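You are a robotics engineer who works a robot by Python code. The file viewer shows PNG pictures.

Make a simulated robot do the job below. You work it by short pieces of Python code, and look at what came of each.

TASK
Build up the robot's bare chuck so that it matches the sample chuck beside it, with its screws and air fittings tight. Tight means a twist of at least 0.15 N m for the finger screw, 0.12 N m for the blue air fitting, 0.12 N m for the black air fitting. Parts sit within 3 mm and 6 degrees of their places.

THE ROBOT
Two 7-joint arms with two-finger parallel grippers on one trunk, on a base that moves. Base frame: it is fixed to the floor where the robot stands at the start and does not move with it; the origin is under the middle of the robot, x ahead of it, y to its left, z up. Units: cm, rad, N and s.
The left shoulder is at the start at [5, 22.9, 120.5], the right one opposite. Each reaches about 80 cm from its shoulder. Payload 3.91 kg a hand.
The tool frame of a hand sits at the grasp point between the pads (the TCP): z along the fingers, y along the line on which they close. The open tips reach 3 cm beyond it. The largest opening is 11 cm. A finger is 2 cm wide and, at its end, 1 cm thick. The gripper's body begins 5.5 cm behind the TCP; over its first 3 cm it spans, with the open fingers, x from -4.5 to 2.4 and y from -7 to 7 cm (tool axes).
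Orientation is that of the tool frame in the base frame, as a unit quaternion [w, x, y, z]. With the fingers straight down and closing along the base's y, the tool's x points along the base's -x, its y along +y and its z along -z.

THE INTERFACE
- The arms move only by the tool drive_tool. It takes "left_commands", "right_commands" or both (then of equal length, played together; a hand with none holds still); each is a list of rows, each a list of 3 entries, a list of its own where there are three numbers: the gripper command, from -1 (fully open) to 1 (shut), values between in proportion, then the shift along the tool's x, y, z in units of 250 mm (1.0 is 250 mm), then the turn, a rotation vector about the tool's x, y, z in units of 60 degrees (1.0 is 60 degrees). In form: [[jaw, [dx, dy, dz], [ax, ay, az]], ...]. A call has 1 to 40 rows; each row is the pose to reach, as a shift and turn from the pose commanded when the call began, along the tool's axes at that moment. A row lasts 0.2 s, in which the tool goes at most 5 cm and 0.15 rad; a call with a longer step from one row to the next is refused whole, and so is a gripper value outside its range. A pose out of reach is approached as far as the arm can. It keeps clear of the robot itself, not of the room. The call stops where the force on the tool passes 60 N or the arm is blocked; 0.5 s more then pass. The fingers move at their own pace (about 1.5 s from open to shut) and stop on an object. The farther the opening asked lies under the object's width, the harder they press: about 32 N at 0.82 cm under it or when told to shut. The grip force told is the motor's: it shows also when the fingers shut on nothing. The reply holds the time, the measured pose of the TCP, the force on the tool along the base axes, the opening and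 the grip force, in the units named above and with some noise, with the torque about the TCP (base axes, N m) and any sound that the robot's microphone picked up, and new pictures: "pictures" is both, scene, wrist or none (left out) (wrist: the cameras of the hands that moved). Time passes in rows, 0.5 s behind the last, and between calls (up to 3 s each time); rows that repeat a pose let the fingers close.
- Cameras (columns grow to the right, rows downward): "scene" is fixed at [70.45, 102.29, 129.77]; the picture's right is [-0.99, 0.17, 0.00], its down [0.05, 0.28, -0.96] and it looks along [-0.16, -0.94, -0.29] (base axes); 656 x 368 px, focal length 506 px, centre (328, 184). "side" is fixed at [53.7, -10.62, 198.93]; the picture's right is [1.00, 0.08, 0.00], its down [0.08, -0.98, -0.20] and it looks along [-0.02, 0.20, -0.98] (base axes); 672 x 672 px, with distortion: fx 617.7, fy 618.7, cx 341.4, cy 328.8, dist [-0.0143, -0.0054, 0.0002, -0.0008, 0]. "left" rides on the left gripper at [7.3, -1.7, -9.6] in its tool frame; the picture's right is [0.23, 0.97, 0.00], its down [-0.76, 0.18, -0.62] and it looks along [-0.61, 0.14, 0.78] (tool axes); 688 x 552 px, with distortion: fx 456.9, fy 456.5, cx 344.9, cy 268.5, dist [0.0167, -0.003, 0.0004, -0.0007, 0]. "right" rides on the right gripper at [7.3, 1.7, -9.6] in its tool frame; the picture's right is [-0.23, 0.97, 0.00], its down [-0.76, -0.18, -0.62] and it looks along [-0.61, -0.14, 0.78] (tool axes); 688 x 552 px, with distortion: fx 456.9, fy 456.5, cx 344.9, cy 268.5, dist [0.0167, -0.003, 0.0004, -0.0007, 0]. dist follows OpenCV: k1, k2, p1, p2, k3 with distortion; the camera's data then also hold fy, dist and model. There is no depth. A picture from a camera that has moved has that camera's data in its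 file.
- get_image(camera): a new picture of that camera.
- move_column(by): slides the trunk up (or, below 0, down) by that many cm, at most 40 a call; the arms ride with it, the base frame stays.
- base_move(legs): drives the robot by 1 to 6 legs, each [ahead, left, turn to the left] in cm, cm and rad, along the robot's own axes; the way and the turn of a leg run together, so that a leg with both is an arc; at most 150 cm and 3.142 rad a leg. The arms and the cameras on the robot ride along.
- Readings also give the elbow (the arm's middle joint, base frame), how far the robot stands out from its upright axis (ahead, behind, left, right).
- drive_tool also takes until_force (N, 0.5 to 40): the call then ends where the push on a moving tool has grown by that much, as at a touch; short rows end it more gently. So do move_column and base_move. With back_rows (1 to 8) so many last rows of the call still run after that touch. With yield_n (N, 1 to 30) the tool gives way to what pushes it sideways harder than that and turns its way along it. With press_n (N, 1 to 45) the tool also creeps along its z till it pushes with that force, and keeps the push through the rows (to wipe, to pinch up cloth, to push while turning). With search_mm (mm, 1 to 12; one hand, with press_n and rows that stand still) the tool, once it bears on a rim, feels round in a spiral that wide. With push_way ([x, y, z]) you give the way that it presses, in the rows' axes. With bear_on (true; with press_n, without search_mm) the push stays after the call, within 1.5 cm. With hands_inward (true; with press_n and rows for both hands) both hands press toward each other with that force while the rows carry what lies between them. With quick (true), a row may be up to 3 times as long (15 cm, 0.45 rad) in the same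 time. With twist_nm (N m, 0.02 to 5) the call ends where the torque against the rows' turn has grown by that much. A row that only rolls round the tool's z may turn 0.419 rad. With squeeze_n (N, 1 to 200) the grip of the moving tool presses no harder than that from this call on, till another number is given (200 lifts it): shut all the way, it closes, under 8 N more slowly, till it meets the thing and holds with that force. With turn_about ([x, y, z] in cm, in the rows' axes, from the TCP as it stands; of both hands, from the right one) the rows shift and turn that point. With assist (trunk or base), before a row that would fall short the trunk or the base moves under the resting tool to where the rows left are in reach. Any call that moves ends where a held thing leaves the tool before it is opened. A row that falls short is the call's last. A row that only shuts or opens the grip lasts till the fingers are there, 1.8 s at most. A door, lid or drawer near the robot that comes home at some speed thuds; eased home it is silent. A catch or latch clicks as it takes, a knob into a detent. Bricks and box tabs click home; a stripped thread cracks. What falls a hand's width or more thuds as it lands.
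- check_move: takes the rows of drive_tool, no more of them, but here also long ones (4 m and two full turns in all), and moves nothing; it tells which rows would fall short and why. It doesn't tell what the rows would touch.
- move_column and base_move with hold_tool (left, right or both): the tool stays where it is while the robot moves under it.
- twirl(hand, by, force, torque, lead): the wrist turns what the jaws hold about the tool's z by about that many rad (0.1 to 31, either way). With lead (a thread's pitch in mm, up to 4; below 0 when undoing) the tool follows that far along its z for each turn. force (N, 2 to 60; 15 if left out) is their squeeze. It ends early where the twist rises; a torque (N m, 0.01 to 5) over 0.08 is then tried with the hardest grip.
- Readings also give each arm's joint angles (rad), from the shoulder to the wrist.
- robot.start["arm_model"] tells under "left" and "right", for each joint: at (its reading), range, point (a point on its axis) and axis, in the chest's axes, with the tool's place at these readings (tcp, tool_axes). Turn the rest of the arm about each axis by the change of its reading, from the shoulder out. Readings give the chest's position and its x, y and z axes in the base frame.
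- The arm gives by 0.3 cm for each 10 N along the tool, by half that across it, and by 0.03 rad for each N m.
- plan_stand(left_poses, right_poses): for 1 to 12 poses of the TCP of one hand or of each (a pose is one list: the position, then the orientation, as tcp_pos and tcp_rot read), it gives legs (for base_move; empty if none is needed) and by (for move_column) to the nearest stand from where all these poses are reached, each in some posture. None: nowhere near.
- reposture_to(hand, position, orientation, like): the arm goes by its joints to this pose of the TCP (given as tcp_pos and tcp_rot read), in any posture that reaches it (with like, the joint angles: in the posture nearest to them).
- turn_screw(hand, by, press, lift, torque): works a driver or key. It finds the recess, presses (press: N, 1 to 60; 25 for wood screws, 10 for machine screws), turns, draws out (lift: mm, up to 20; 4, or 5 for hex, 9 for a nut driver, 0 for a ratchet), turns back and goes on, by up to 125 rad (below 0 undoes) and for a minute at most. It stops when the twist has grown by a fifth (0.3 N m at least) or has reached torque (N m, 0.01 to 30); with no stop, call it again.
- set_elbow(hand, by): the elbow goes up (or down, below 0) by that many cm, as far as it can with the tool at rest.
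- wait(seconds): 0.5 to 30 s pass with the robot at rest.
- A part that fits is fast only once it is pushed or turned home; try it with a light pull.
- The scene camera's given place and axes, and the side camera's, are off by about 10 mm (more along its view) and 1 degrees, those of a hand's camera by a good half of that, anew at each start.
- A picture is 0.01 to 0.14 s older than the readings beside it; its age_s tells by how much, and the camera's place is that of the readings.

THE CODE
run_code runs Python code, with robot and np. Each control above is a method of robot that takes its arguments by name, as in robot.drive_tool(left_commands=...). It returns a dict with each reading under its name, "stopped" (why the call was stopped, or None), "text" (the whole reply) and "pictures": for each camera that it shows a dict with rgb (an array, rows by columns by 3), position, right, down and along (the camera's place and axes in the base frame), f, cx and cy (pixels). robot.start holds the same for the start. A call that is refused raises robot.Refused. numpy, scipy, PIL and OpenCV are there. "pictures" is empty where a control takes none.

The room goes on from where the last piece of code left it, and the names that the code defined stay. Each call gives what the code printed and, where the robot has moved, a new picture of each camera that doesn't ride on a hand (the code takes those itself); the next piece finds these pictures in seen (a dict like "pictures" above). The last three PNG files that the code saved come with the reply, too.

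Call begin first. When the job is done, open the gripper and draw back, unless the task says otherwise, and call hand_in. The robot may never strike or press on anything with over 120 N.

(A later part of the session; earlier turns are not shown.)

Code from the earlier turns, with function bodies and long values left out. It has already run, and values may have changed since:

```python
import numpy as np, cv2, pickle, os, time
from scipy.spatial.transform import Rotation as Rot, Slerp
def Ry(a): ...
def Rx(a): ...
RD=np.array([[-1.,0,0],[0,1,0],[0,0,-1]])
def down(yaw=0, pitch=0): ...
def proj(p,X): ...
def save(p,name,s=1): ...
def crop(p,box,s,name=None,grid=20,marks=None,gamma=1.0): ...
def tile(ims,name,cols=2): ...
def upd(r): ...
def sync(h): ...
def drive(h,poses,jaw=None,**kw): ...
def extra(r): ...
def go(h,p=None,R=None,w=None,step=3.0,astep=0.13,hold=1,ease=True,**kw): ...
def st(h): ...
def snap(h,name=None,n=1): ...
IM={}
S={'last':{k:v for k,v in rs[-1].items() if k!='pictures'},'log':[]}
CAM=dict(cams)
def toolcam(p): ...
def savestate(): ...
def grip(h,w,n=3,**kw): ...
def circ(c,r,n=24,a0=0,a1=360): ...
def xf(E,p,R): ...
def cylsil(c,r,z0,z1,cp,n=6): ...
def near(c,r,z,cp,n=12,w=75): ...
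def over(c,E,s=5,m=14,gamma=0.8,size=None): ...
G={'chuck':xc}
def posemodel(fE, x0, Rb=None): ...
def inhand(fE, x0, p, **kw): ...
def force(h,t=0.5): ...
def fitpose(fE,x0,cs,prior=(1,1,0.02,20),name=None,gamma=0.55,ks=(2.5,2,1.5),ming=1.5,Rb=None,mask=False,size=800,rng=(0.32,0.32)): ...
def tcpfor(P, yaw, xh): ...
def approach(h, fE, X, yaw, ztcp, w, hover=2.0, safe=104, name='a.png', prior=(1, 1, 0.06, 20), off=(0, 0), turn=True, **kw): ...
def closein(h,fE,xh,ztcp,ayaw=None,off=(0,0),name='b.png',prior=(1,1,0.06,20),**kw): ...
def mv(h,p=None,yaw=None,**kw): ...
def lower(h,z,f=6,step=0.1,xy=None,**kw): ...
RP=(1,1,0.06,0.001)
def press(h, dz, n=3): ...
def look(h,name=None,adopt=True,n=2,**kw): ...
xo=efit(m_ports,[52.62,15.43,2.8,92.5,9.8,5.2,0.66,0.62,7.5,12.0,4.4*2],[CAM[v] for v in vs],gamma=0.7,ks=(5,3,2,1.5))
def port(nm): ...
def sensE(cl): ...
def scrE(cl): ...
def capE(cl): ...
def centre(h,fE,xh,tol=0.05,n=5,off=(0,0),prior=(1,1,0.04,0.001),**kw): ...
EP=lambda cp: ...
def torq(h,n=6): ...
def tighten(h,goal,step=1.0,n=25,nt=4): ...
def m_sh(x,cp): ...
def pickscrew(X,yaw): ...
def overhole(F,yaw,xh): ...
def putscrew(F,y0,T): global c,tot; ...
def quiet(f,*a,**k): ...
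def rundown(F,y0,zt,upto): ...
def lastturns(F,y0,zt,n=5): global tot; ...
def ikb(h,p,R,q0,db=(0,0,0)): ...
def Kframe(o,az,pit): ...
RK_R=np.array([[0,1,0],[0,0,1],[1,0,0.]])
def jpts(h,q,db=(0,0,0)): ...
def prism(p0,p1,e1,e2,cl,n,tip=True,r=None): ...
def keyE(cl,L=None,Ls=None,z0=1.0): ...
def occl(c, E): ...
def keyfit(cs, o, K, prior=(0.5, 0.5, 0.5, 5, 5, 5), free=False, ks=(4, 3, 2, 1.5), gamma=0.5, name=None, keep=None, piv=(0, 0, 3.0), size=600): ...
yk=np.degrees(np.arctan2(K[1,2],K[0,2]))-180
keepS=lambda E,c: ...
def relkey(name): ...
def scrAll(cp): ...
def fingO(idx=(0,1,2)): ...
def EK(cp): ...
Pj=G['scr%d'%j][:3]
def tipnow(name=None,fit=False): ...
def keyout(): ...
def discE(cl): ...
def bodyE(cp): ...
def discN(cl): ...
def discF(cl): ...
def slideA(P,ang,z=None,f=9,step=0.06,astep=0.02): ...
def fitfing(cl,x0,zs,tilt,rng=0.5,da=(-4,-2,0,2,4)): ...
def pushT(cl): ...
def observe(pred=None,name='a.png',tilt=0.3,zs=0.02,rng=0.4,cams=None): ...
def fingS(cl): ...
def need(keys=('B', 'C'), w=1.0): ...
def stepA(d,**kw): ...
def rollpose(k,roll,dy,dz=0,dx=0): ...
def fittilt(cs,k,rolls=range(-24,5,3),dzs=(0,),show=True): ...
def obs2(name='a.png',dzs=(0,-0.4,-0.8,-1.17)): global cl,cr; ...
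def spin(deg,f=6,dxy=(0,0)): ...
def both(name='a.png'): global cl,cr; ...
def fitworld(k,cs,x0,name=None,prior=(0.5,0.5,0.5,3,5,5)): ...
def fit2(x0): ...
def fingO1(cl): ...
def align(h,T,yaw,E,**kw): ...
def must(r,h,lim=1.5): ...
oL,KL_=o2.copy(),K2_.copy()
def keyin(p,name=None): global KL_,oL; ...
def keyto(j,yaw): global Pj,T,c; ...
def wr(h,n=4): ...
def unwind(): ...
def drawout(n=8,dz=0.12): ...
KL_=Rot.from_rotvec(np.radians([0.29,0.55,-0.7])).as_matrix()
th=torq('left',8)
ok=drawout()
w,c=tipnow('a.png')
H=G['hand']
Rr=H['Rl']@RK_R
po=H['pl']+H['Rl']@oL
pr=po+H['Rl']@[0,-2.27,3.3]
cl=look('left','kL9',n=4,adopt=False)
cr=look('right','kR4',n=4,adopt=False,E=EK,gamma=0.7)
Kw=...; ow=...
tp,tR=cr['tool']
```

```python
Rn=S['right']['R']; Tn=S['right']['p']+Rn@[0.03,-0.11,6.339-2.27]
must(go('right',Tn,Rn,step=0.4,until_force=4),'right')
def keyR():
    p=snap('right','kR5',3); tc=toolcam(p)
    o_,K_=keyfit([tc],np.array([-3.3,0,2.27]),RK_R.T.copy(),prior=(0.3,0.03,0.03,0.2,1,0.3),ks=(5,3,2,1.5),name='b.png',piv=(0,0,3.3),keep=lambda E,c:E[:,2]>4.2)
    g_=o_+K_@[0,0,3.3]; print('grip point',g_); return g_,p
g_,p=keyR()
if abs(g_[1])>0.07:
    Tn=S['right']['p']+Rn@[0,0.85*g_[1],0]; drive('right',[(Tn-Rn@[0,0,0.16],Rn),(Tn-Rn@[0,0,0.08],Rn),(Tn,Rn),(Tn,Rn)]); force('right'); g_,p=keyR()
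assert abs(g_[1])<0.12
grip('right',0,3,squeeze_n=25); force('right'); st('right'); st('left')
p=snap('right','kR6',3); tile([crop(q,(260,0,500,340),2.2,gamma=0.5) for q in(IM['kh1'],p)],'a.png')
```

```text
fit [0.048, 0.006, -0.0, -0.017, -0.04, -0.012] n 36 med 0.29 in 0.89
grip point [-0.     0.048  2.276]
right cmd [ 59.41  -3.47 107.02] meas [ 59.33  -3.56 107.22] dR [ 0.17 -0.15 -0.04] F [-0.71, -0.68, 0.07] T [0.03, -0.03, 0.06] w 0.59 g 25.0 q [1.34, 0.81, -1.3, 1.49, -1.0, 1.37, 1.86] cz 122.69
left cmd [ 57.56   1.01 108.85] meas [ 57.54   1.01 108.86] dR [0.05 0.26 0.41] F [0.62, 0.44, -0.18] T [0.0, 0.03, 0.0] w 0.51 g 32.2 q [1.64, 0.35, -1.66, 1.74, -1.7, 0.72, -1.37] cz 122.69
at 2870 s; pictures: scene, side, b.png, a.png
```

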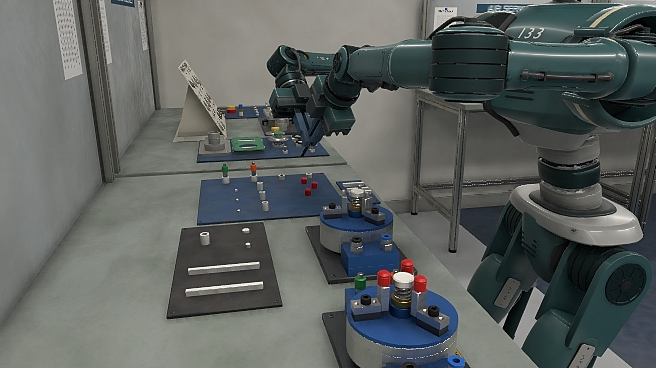

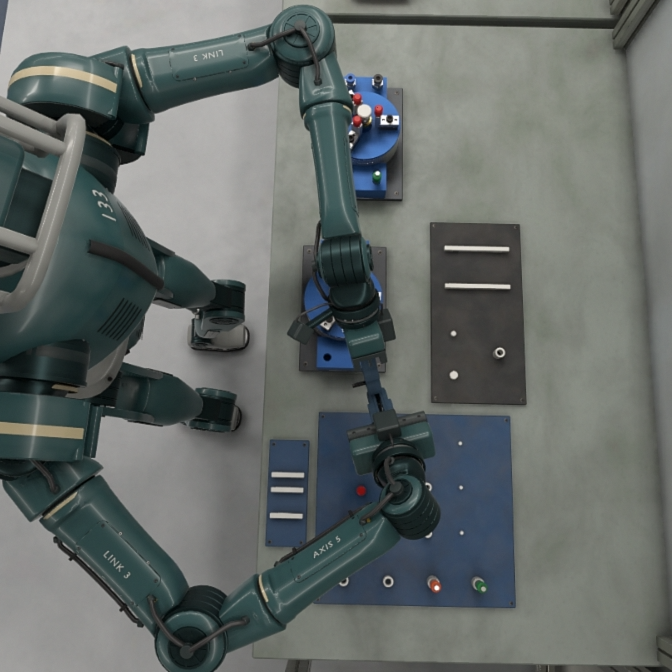

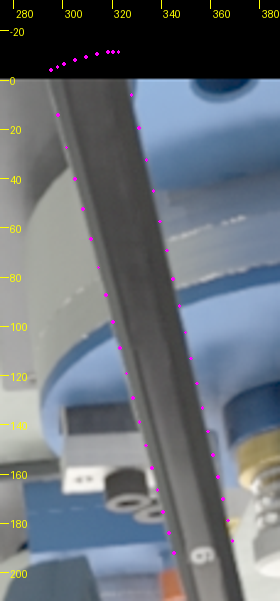

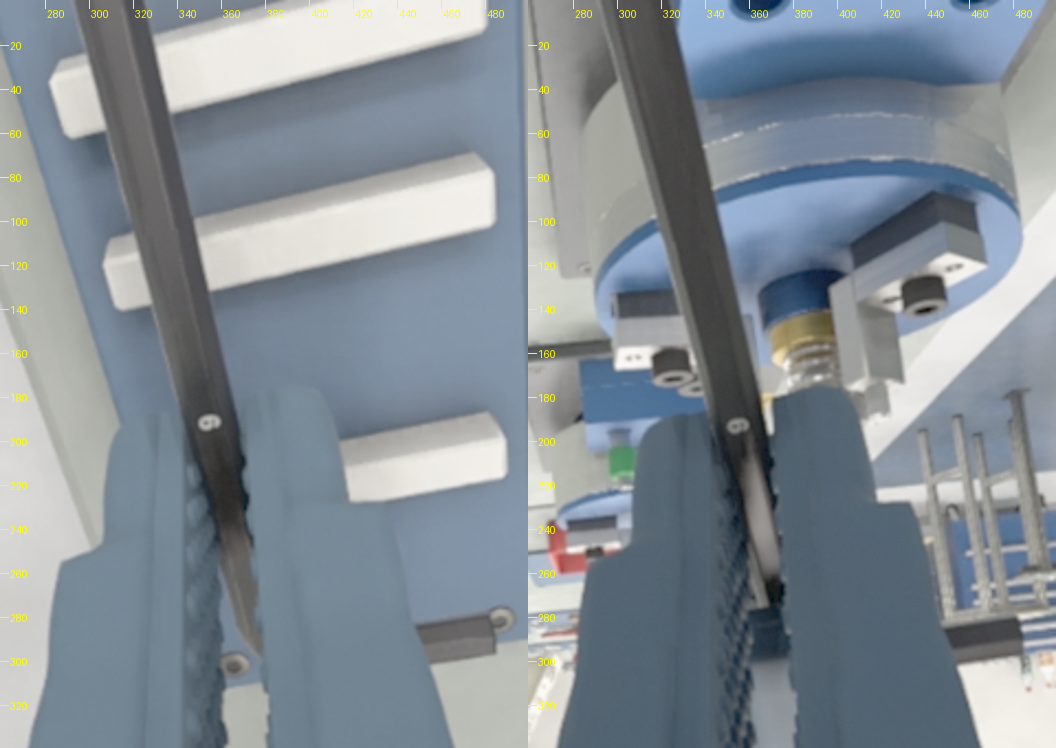

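```python
grip('left',2.6,3)
must(go('left',S['left']['p']-S['left']['R']@[0,0,3],step=0.5,until_force=4),'left')
go('left',S['left']['p']-S['left']['R']@[0,0,7],step=2,hold=0)
go('left',[52,30,119],down(20),w=4,step=3,astep=0.12,hold=0); S['left']['yaw']=20
mv('left',[46,56,118],40,step=3)
go('right',[58,-4,110],down(-250),step=1.5,astep=0.08); S['right']['yaw']=-250
mv('right',[58,-6,110],-170,step=2,astep=0.1,hold=0)
pk,Rk=G['keypick']
mv('right',[46,-18,106],yk,step=2,astep=0.1,hold=0)
must(mv('right',[pk[0],pk[1],94],yk,step=1.5),'right'); st('right')
c=look('right','kR7',n=3); tile([crop(q,(260,0,500,340),2.2,gamma=0.5) for q in(IM['kh1'],c)],'a.png')
```

```text
right cmd [ 43.83 -19.3   94.02] meas [ 43.87 -19.33  94.09] dR [0.11 0.   0.06] F [0.07, 0.1, -0.28] T [-0.01, 0.0, 0.0] w 0.59 g 25.1 q [1.27, 1.33, -1.61, 2.22, -1.83, 1.35, -0.69] cz 122.78
   loc []   tool [ 43.889 -19.327  94.02 ] -cmd [ 0.059 -0.031 -0.004] dR [ 0.06 -0.02 -0.01]
at 2895 s; pictures: scene, side, a.png
```

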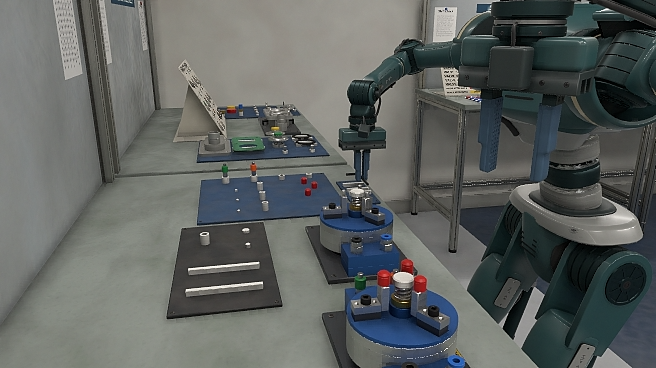

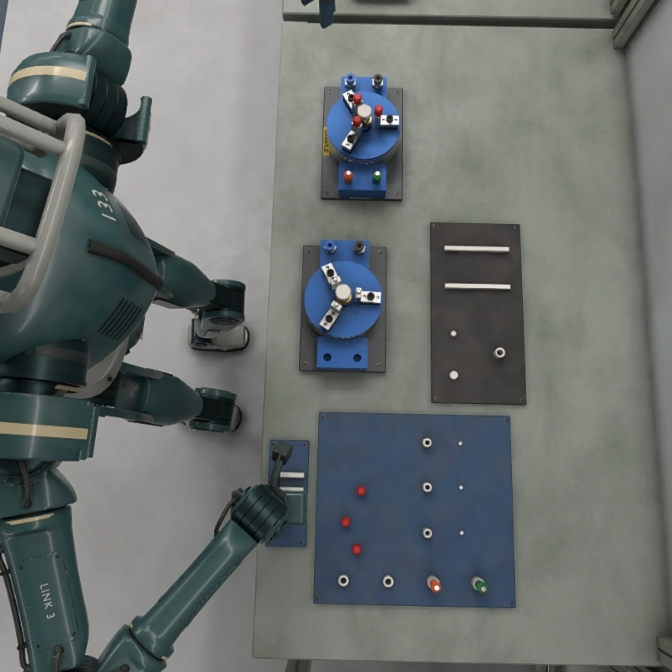

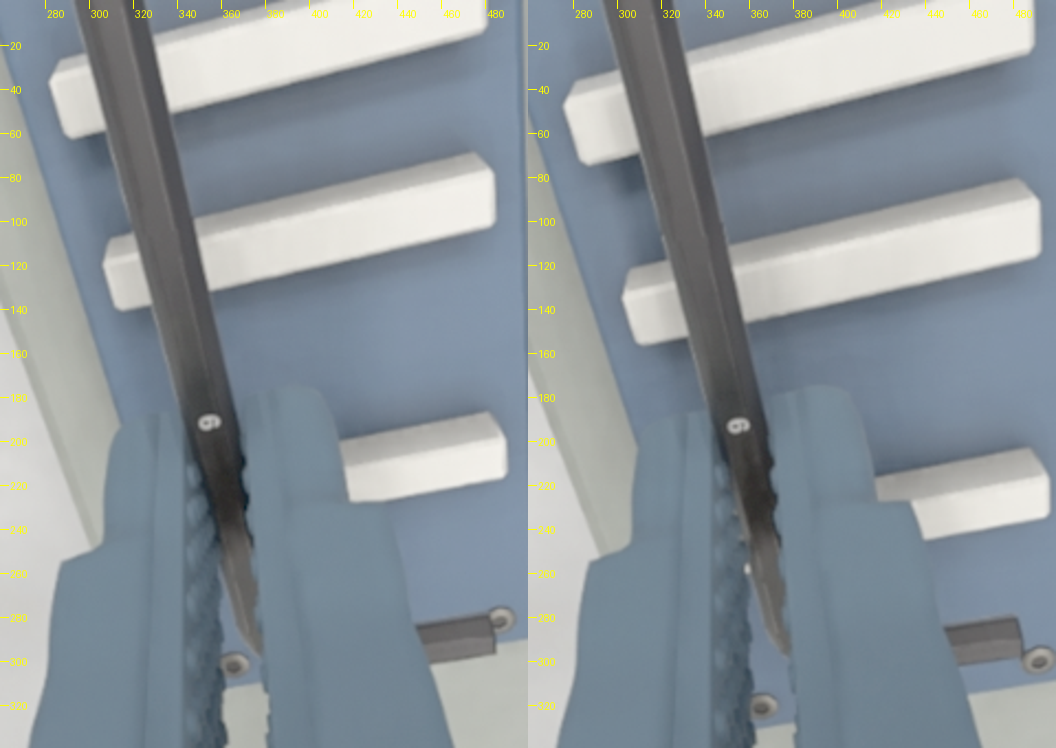

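```python
T=pk+np.array([0,0.13,0.5]); must(mv('right',T,yk,step=0.3,until_force=3,chk=False),'right')
c=look('right','kR8',n=3,adopt=False)
r=lower('right',pk[2]-0.15,f=3,step=0.05,xy=T[:2])
c=look('right','kR8',n=3,adopt=False); tile([crop(q,(260,0,500,340),2.2,gamma=0.5) for q in(IM['kh0'],c)],'a.png')
```

```text
loc []   tool [ 43.825 -19.147  92.601] -cmd [0.009 0.009 0.001] dR [ 0.09 -0.03  0.04]
  STOP: stopped in row 11 (right hand): the force on the tool changed by as much as was asked; the commanded pose now lies on the row's line, as far along as the tool got
   lower: meas [ 43.66 -19.12  92.27] F [-0.4, 0.9, 0.1] [ 0.13 -0.38  0.62] T [-0.04, -0.04, 0.02] w 0.59
   loc []   tool [ 43.736 -19.162  92.239] -cmd [-0.08  -0.006 -0.031] dR [ 0.03 -0.04  0.02]
at 2901 s; pictures: scene, side, a.png
```

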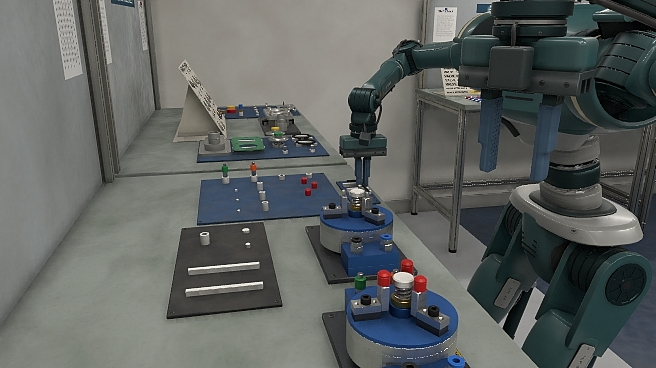

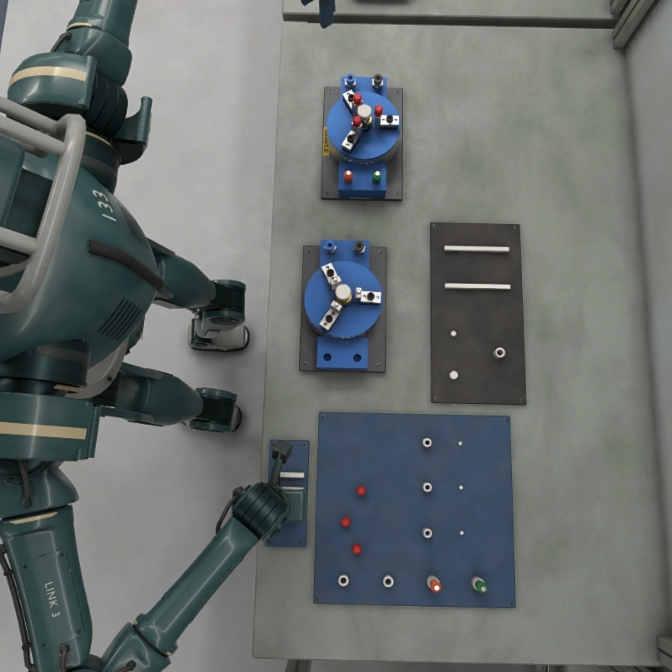

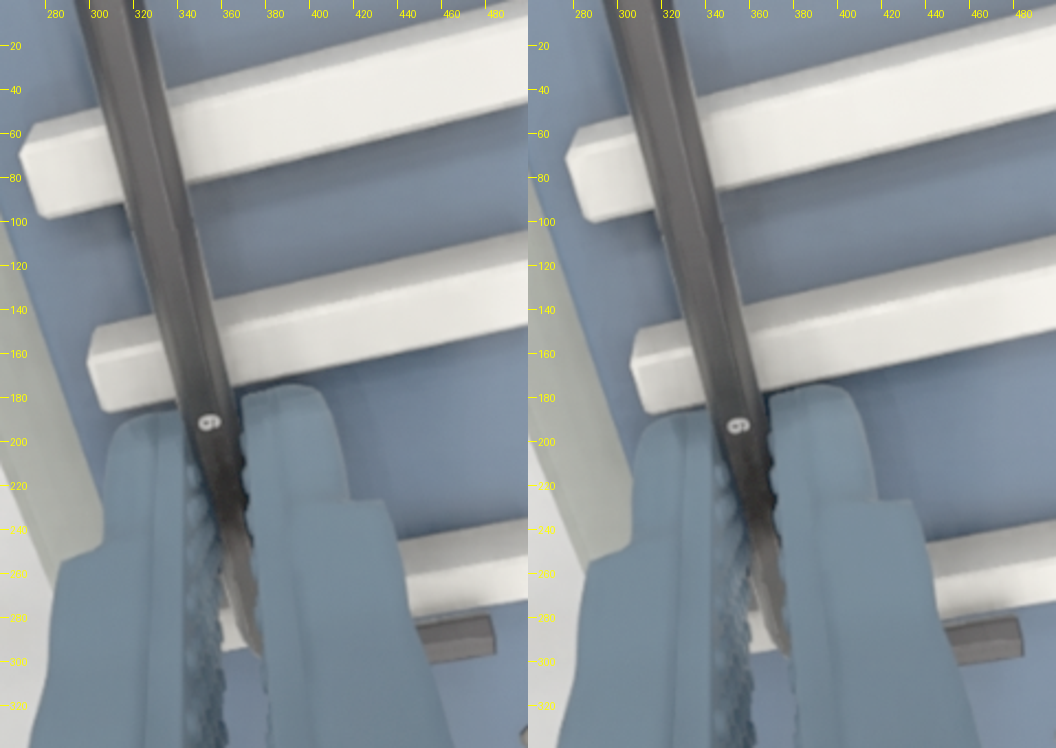

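```python
grip('right',2.2,3,squeeze_n=200)
must(mv('right',S['right']['p']+[0,0,2.5],step=0.4,until_force=3,chk=False),'right')
mv('right',[43.85,-17.5,100],yk,w=5,step=1.5); force('right')
c=look('right','K9',n=3,adopt=False); o,K=G['key0']; o1,K1_=keyfit([c],o,K,prior=(0.3,0.03,0.3,0.5,2,4),name='a.png'); print('moved',o1-o)
savestate()
# the sample's sensors, from the stored views
ims=[]
for n in ['S6','S7','S0','S2','S3','bf1']:
    q=CAM[n]; X=np.array([[51.83,38.65,95.6],[57.03,38.9,95.6],[51.83,38.65,92.5],[57.03,38.9,92.5]])
    uv=proj(q,X); lo=uv.min(0)-30; hi=uv.max(0)+30
    if lo.min()>-40 and hi[0]<720 and hi[1]<560: ims.append(crop(q,(*lo,*hi),520/max(hi-lo),gamma=0.8)); print(n)
tile(ims,'b.png',3)
```

```text
loc ['Knr'] [0.0]  tool [ 43.811 -17.529  99.887] -cmd [-0.027 -0.032 -0.077] dR [-0.02 -0.02  0.02]
   fit [-0.167, 0.007, 0.083, 0.082, 0.263, 1.196] n 102 med 0.42 in 0.72
moved [-0.185  0.074 -0.007]
S7
S0
S3
bf1
at 2908 s; pictures: scene, side, a.png, b.png
```

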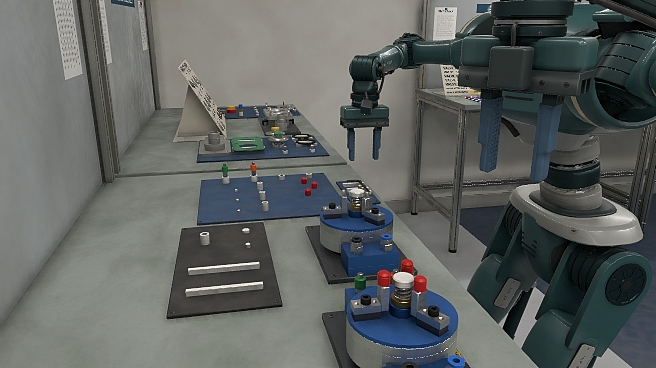

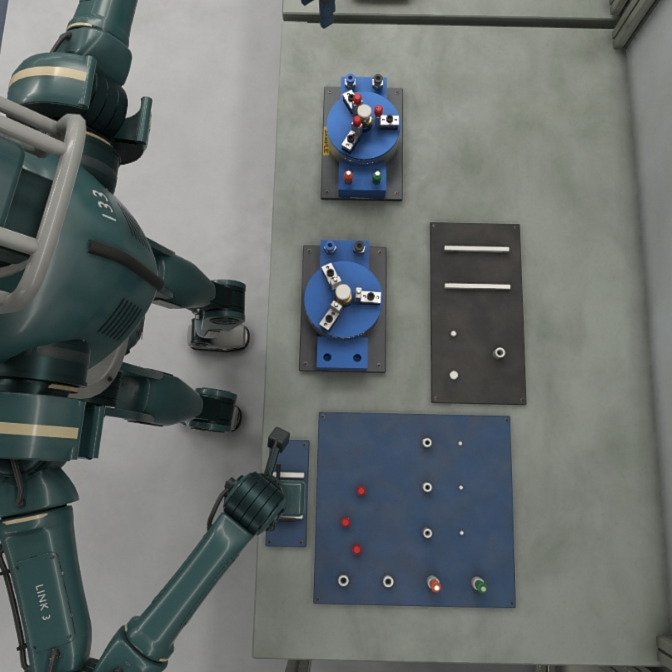

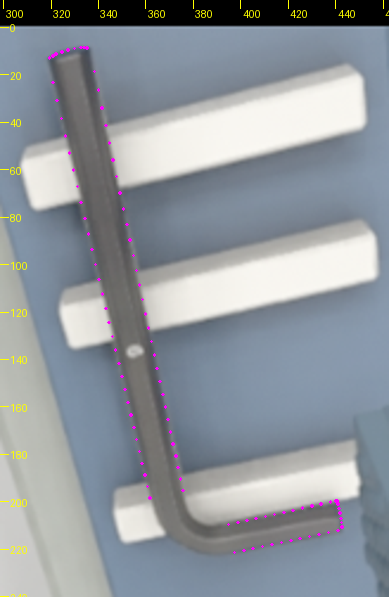

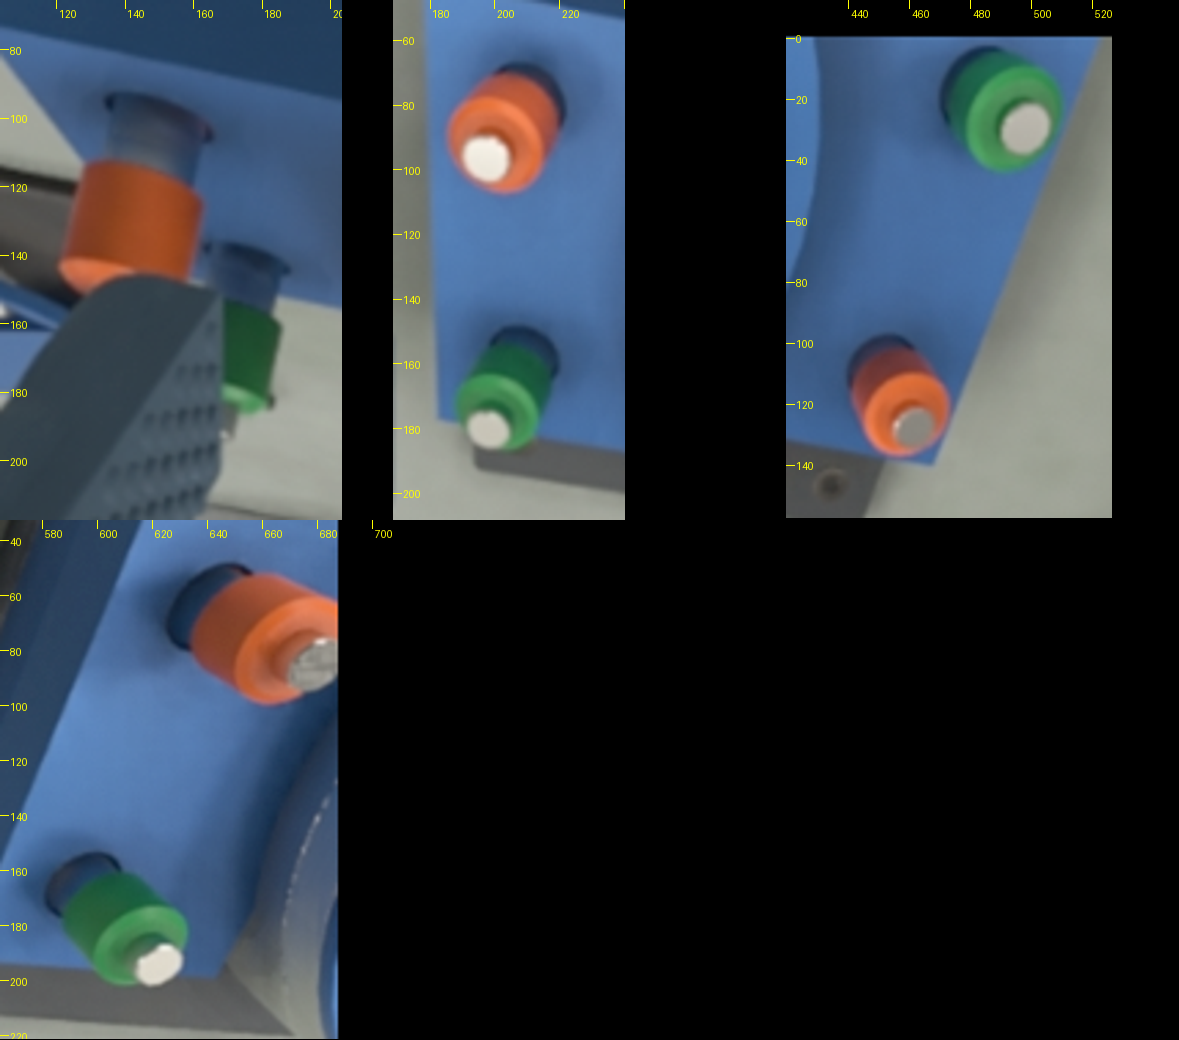

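```python
mv('right',[46,-17.5,106],yk,step=2)
r=upd(robot.base_move(legs=[[11.8,0,0]])); print(extra(r)); print(r['robot x, y, heading'])
force('right'); sync('left'); sync('right')
def picksensor(nm,yaw):
    X=np.r_[G['XS'][nm][:3],0]; zg=X[2]+0.97
    must(mv('right',[X[0],X[1],104],yaw,w=3.0,step=3),'right')
    xh=approach('right',sensE,X,yaw,zg,3.0,prior=RP,gamma=0.7,safe=104,hover=2.4,size=500)
    xh=closein('right',sensE,xh,zg,prior=RP,gamma=0.7,size=500)
    xh=centre('right',sensE,xh,gamma=0.7,name='b.png',size=500,n=3)
    return xh
xh=picksensor('orange',-87.2)
```

```text
[22.17, 10.91, 0.002]
   fit [-0.095, -0.032, -3.343, 87.2] n 51 med 0.33 in 0.73
   fit [-0.021, -0.017, -0.876, 87.2] n 52 med 0.23 in 0.81
right cmd [ 70.86 -30.7   94.76] meas [ 70.9  -30.67  94.75] dR [ 0.    0.   -0.03] F [-0.1, -0.11, -0.55] T [0.0, -0.03, -0.03] w 3.01 g 0.0 q [1.38, 1.13, -1.57, 1.47, -1.64, 1.39, -1.26] cz 122.29
at 2921 s; pictures: scene, side, a.png, b.png
```

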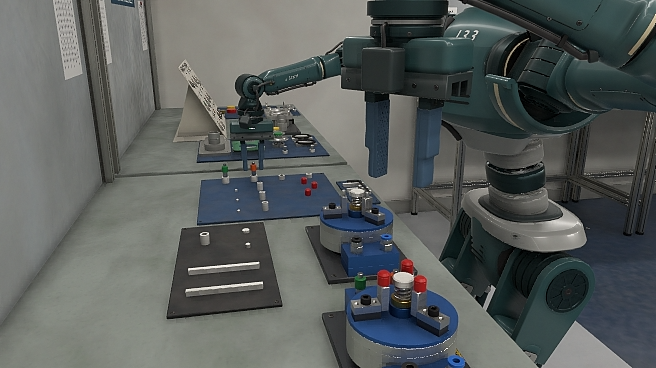

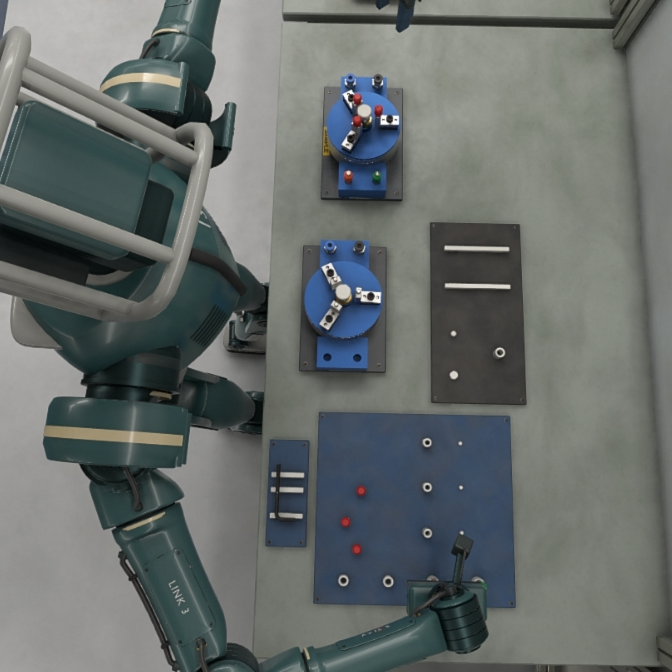

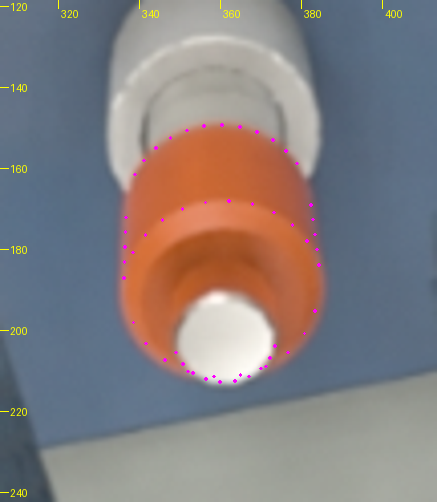

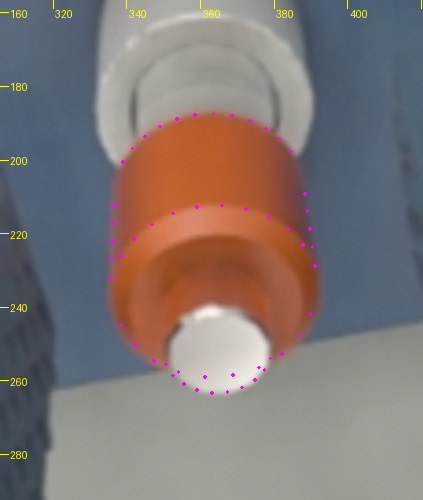

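```python
def sensF(cl): return np.vstack([sensE(cl),near((0,0),0.56,-5.2,cl,10,60),cylsil((0,0),0.575,-5.0,-3.4,cl,5)])
def takesensor(xh):
    grip('right',0,3,squeeze_n=25); force('right'); st('right'); assert 1.35<S['last']['right_grip_width']<1.62
    p=S['right']['p'].copy(); must(mv('right',p+[0,0,2.6],step=0.25,until_force=5,chk=False),'right',1.6)
    mv('right',[p[0],p[1],101],step=1.5,chk=False); force('right')
    q=snap('right','h',3); x=inhand(sensF,[0,0,xh[2],0,0,0],q,prior=(1,1,0.05,0.001,2,2),rng=(0.12,0.12),gamma=0.7,name='a.png',size=520); return x
def oversensor(P,yaw,x):
    mv('right',[*S['right']['p'][:2],105],step=2,hold=0,chk=False)
    must(mv('right',[P[0],P[1],105],yaw,step=2,astep=0.1),'right')
    q=snap('right','h',3); x=inhand(sensF,x,q,prior=(1,1,0.05,0.001,1,1),rng=(0.12,0.12),gamma=0.7)
    tipH=x[:3]+Rx(x[4])@Ry(x[5])@np.array([0,0,-5.23]); print('tip in hand',tipH)
    c=look('right','srv',E=EP,gamma=0.7,ks=(2,1.5))
    T=tcpfor(P+[0,0,1.6],yaw,tipH); must(mv('right',T,yaw,step=1),'right'); c,e=align('right',T,yaw,EP,tol=0.1,pt=6)
    T=tcpfor(P+[0,0,0.35],yaw,tipH); must(mv('right',T,yaw,step=0.3,until_force=3),'right'); c,e=align('right',T,yaw,EP,tol=0.045,pt=6,n=4)
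    crop(c,(290,100,440,290),4,'b.png',gamma=0.7,marks=proj(c,circ(P,0.66,24)[:,:3])); return T,x
xs_=takesensor(xh); P=port('Hs1'); print(P)
T,xs_=oversensor(P,-87.2,xs_)
```

```text
right cmd [ 70.86 -30.7   94.76] meas [ 70.9  -30.67  94.75] dR [ 0.    0.   -0.03] F [0.26, -0.03, -0.18] T [0.02, 0.01, -0.03] w 1.49 g 21.6 q [1.38, 1.13, -1.57, 1.47, -1.64, 1.39, -1.26] cz 122.29
   fit [-0.05, 0.037, -0.85, 0.0, -0.583, -0.713] n 69 med 0.35 in 0.75
[50.499  5.536 92.536]
   fit [-0.095, 0.037, -0.843, 0.0, -0.284, -0.812] n 67 med 0.3 in 0.87
tip in hand [-0.021  0.012 -6.073]
   loc ['Hs1', 'Hs2', 'Pfr', 'Pnr'] [0.9, 0.7, 0.5, 0.4] edges 44 med 0.20 tool [ 50.491   5.57  104.933] -cmd [-0.02   0.035 -0.082] dR [ 0.01  0.02 -0.02]
   align [-0.035 -0.001  0.049] [-0.03 -0.04 -0.01] 5
   align [ 0.035  0.014 -0.057] [-0.05 -0.01 -0.02] 4
at 2941 s; pictures: scene, side, a.png, b.png
```

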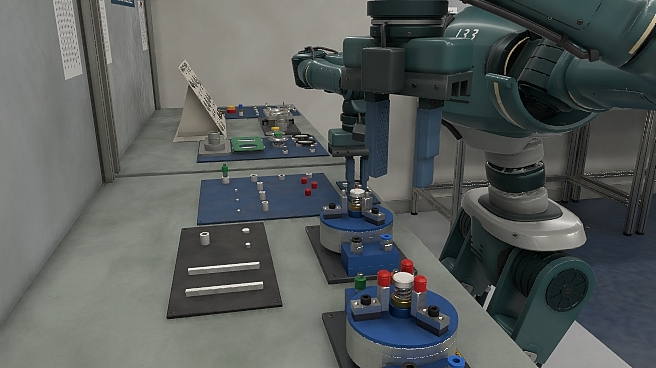

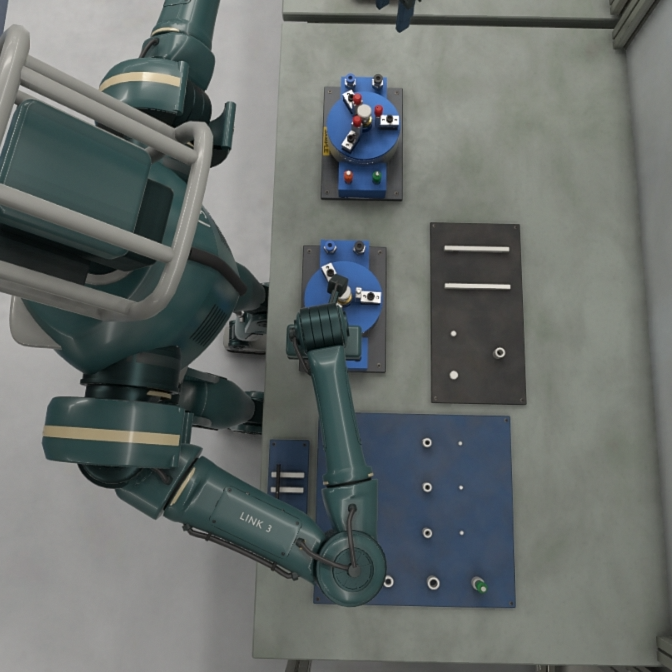

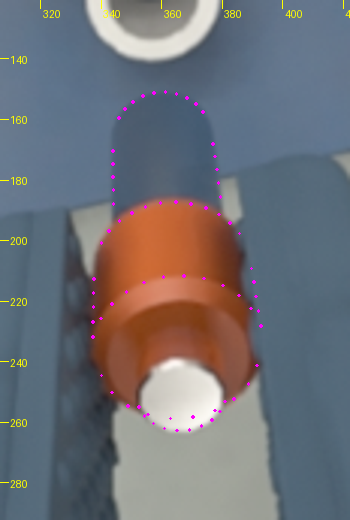

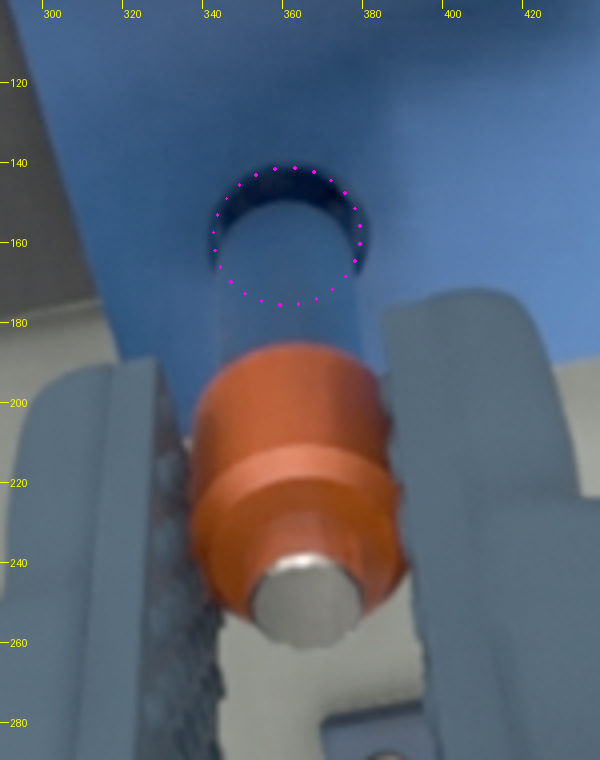

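```python
def sensnow(P,name='b.png'):
    c=look('right','srv',E=EP,gamma=0.7,ks=(2,1.5),adopt=False,verbose=False)
    x=inhand(sensE,xs_[:4],c,prior=(1,1,0.03,0.001),rng=(0.12,0.12),gamma=0.7)
    top=c['tool'][0]+c['tool'][1]@RD@x[:3]; print('top',top,'vs port',(top-P)[:2]); crop(c,(290,120,440,290),3.5,name,gamma=0.7); return top,c
zs=95.63-xs_[2]
r=lower('right',zs-0.3,f=4,step=0.08,xy=T[:2]); print('expected',zs); top,c=sensnow(P)
```

```text
STOP: stopped in row 30 (right hand): the force on the tool changed by as much as was asked; the commanded pose now lies on the row's line, as far along as the tool got
   lower: meas [50.48  5.49 96.73] F [0.4, 1.6, 0.6] [0.31 0.41 0.18] T [0.11, -0.01, 0.03] w 1.49
expected 96.47334327306793
   fit [-0.092, 0.028, -0.838, 0.0] n 48 med 0.3 in 0.77
top [50.47   5.591 95.945] vs port [-0.03   0.055]
at 2948 s; pictures: scene, side, b.png
```

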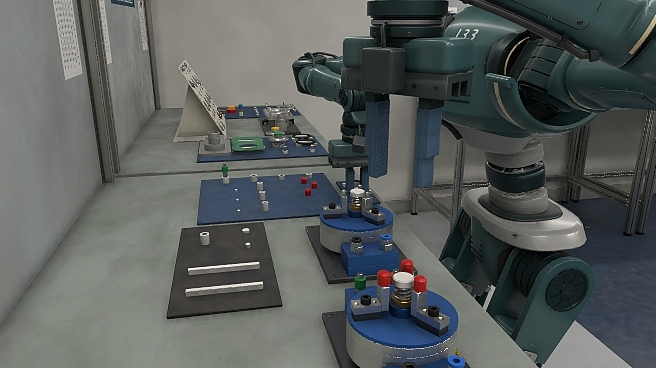

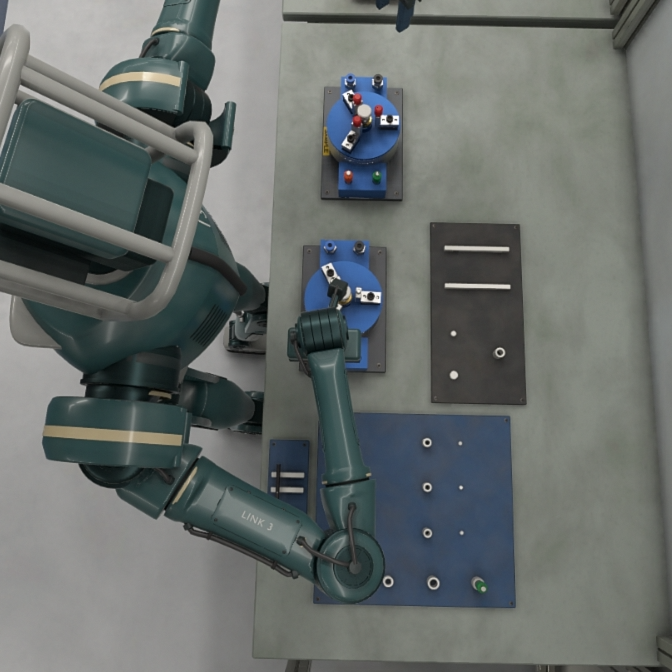

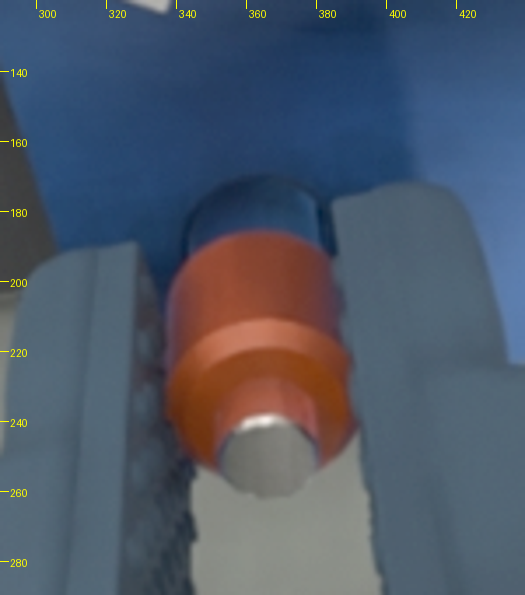

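```python
def pushhome(P,goal,fmax=16,n=10,dz=0.13):
    for i in range(n):
        r=press('right',dz); top,c=quiet(sensnow,P)[0]; F=np.array(r['right_mean force']); print('      top %.3f'%top[2])
        if F[2]>fmax: break
    return top,c
top,c=pushhome(P,95.63,fmax=12,n=7)
```

```text
press: cmd z 96.72 meas [50.49  5.5  96.71] F [0.17, 1.17, 2.75] w 1.49 
      top 95.929
   press: cmd z 96.59 meas [50.48  5.51 96.71] F [0.02, 0.15, 5.6] w 1.49 
      top 95.925
   press: cmd z 96.46 meas [50.48  5.51 96.71] F [0.18, -0.08, 8.15] w 1.49 
      top 95.923
   press: cmd z 96.33 meas [50.48  5.51 96.7 ] F [-0.3, -0.61, 12.49] w 1.49 
      top 95.920
at 2953 s; pictures: scene, side, b.png
```

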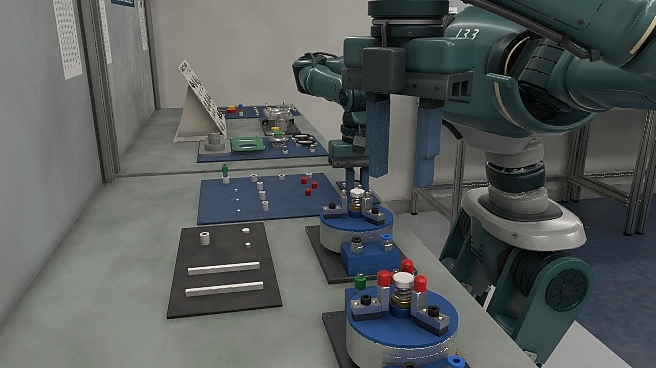

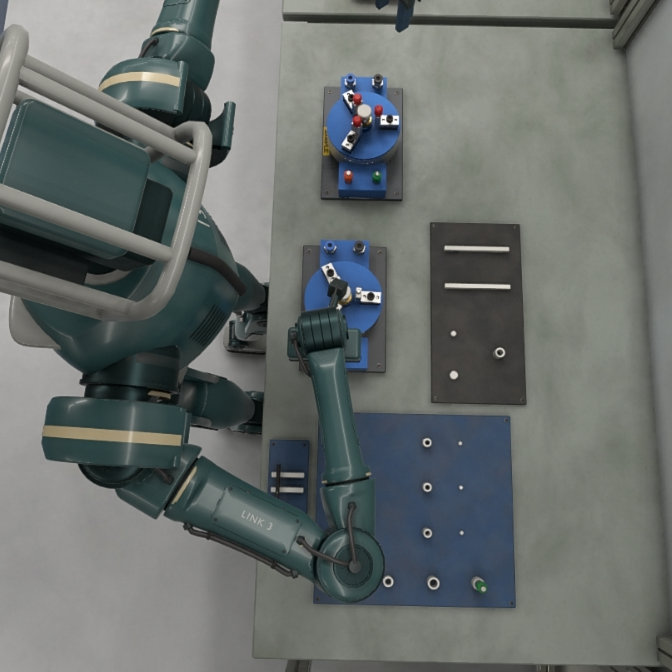

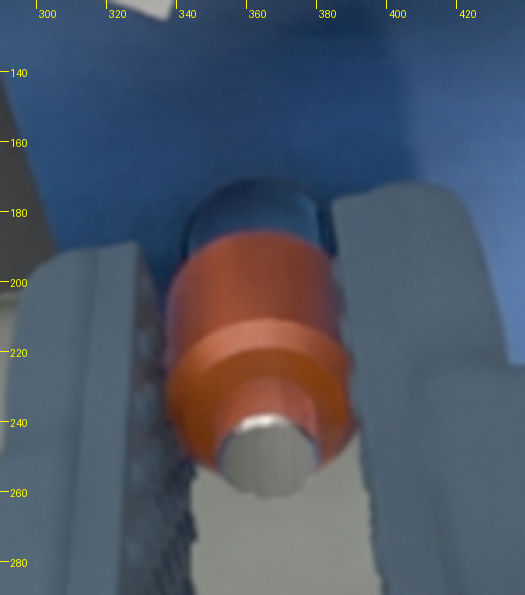

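```python
r=press('right',-0.5); grip('right',3.0,3)
must(mv('right',S['right']['p']+[0,0,3.2],step=0.5,until_force=3,chk=False),'right')
mv('right',[*S['right']['p'][:2],106],step=2,w=8,chk=False,hold=0)
S['gone']={'Hf1','Hf2','Hs1'}
DS=np.array([53.95-52.623,48.55-15.428,0])
def EPs(cp=None): return xf(EP if not callable(EP) else EP(cp),DS,np.eye(3))
mv('left',[50,64,120],40,step=2)
VW=[((53,3.0,106),-265),((55.5,5.5,106),-180),((50.5,5.0,106),0)]
VO=[];VS=[]
for k,(p,yw) in enumerate(VW):
    mv('right',p,yw,step=2.5); force('right'); VO.append(look('right','P%d'%k,E=EP,gamma=0.7,ks=(2,1.5),adopt=False,n=4))
mv('right',[50.5,5,109],0,step=2,hold=0); mv('right',np.array([50.5,5,109])+DS,0,step=3,hold=0)
for k,(p,yw) in list(enumerate(VW))[::-1]:
    mv('right',np.array(p)+DS+[0,0,0.5],yw,step=2.5); force('right'); VS.append(look('right','Q%d'%k,E=EPs,gamma=0.7,ks=(3,2,1.5),adopt=False,n=4))
VS=VS[::-1]
xo=fitpose(sensE,[P[0],P[1],95.85,0],VO,prior=(0.3,0.3,0.4,0.001),gamma=0.7,ks=(4,3,2,1.5),rng=None,mask=True)
xs1=fitpose(sensE,[*(P+DS)[:2],95.7,0],VS,prior=(0.3,0.3,0.4,0.001),gamma=0.7,ks=(4,3,2,1.5),rng=None,mask=True)
xs2=fitpose(sensE,[*(port('Hs2')+DS)[:2],95.7,0],VS,prior=(0.3,0.3,0.4,0.001),gamma=0.7,ks=(4,3,2,1.5),rng=None,mask=True)
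tile([over(q,posemodel(sensE,x)(x,q['position']),size=400,m=25,gamma=0.7) for vs,x in((VO,xo),(VS,xs1)) for q in vs],'a.png',3)
```

```text
press: cmd z 96.83 meas [50.5   5.48 96.72] F [0.45, 2.71, -0.15] w 1.49 
Traceback (most recent call last):
  File "code192", line 7, in <module>
    mv('left',[50,64,120],40,step=2)
    ~~^^^^^^^^^^^^^^^^^^^^^^^^^^^^^^
RuntimeError: left hand would fall short: row 3, 4, 5, 6, 7, 8, 9 (row 3: joint 6 at its end (1 is at the shoulder); short by 0.5 cm and 0.0 rad; another posture of the arm reaches the last pose; with assist the robot looks for a place from which the rows are in reach)
at 2961 s; pictures: scene, side
```

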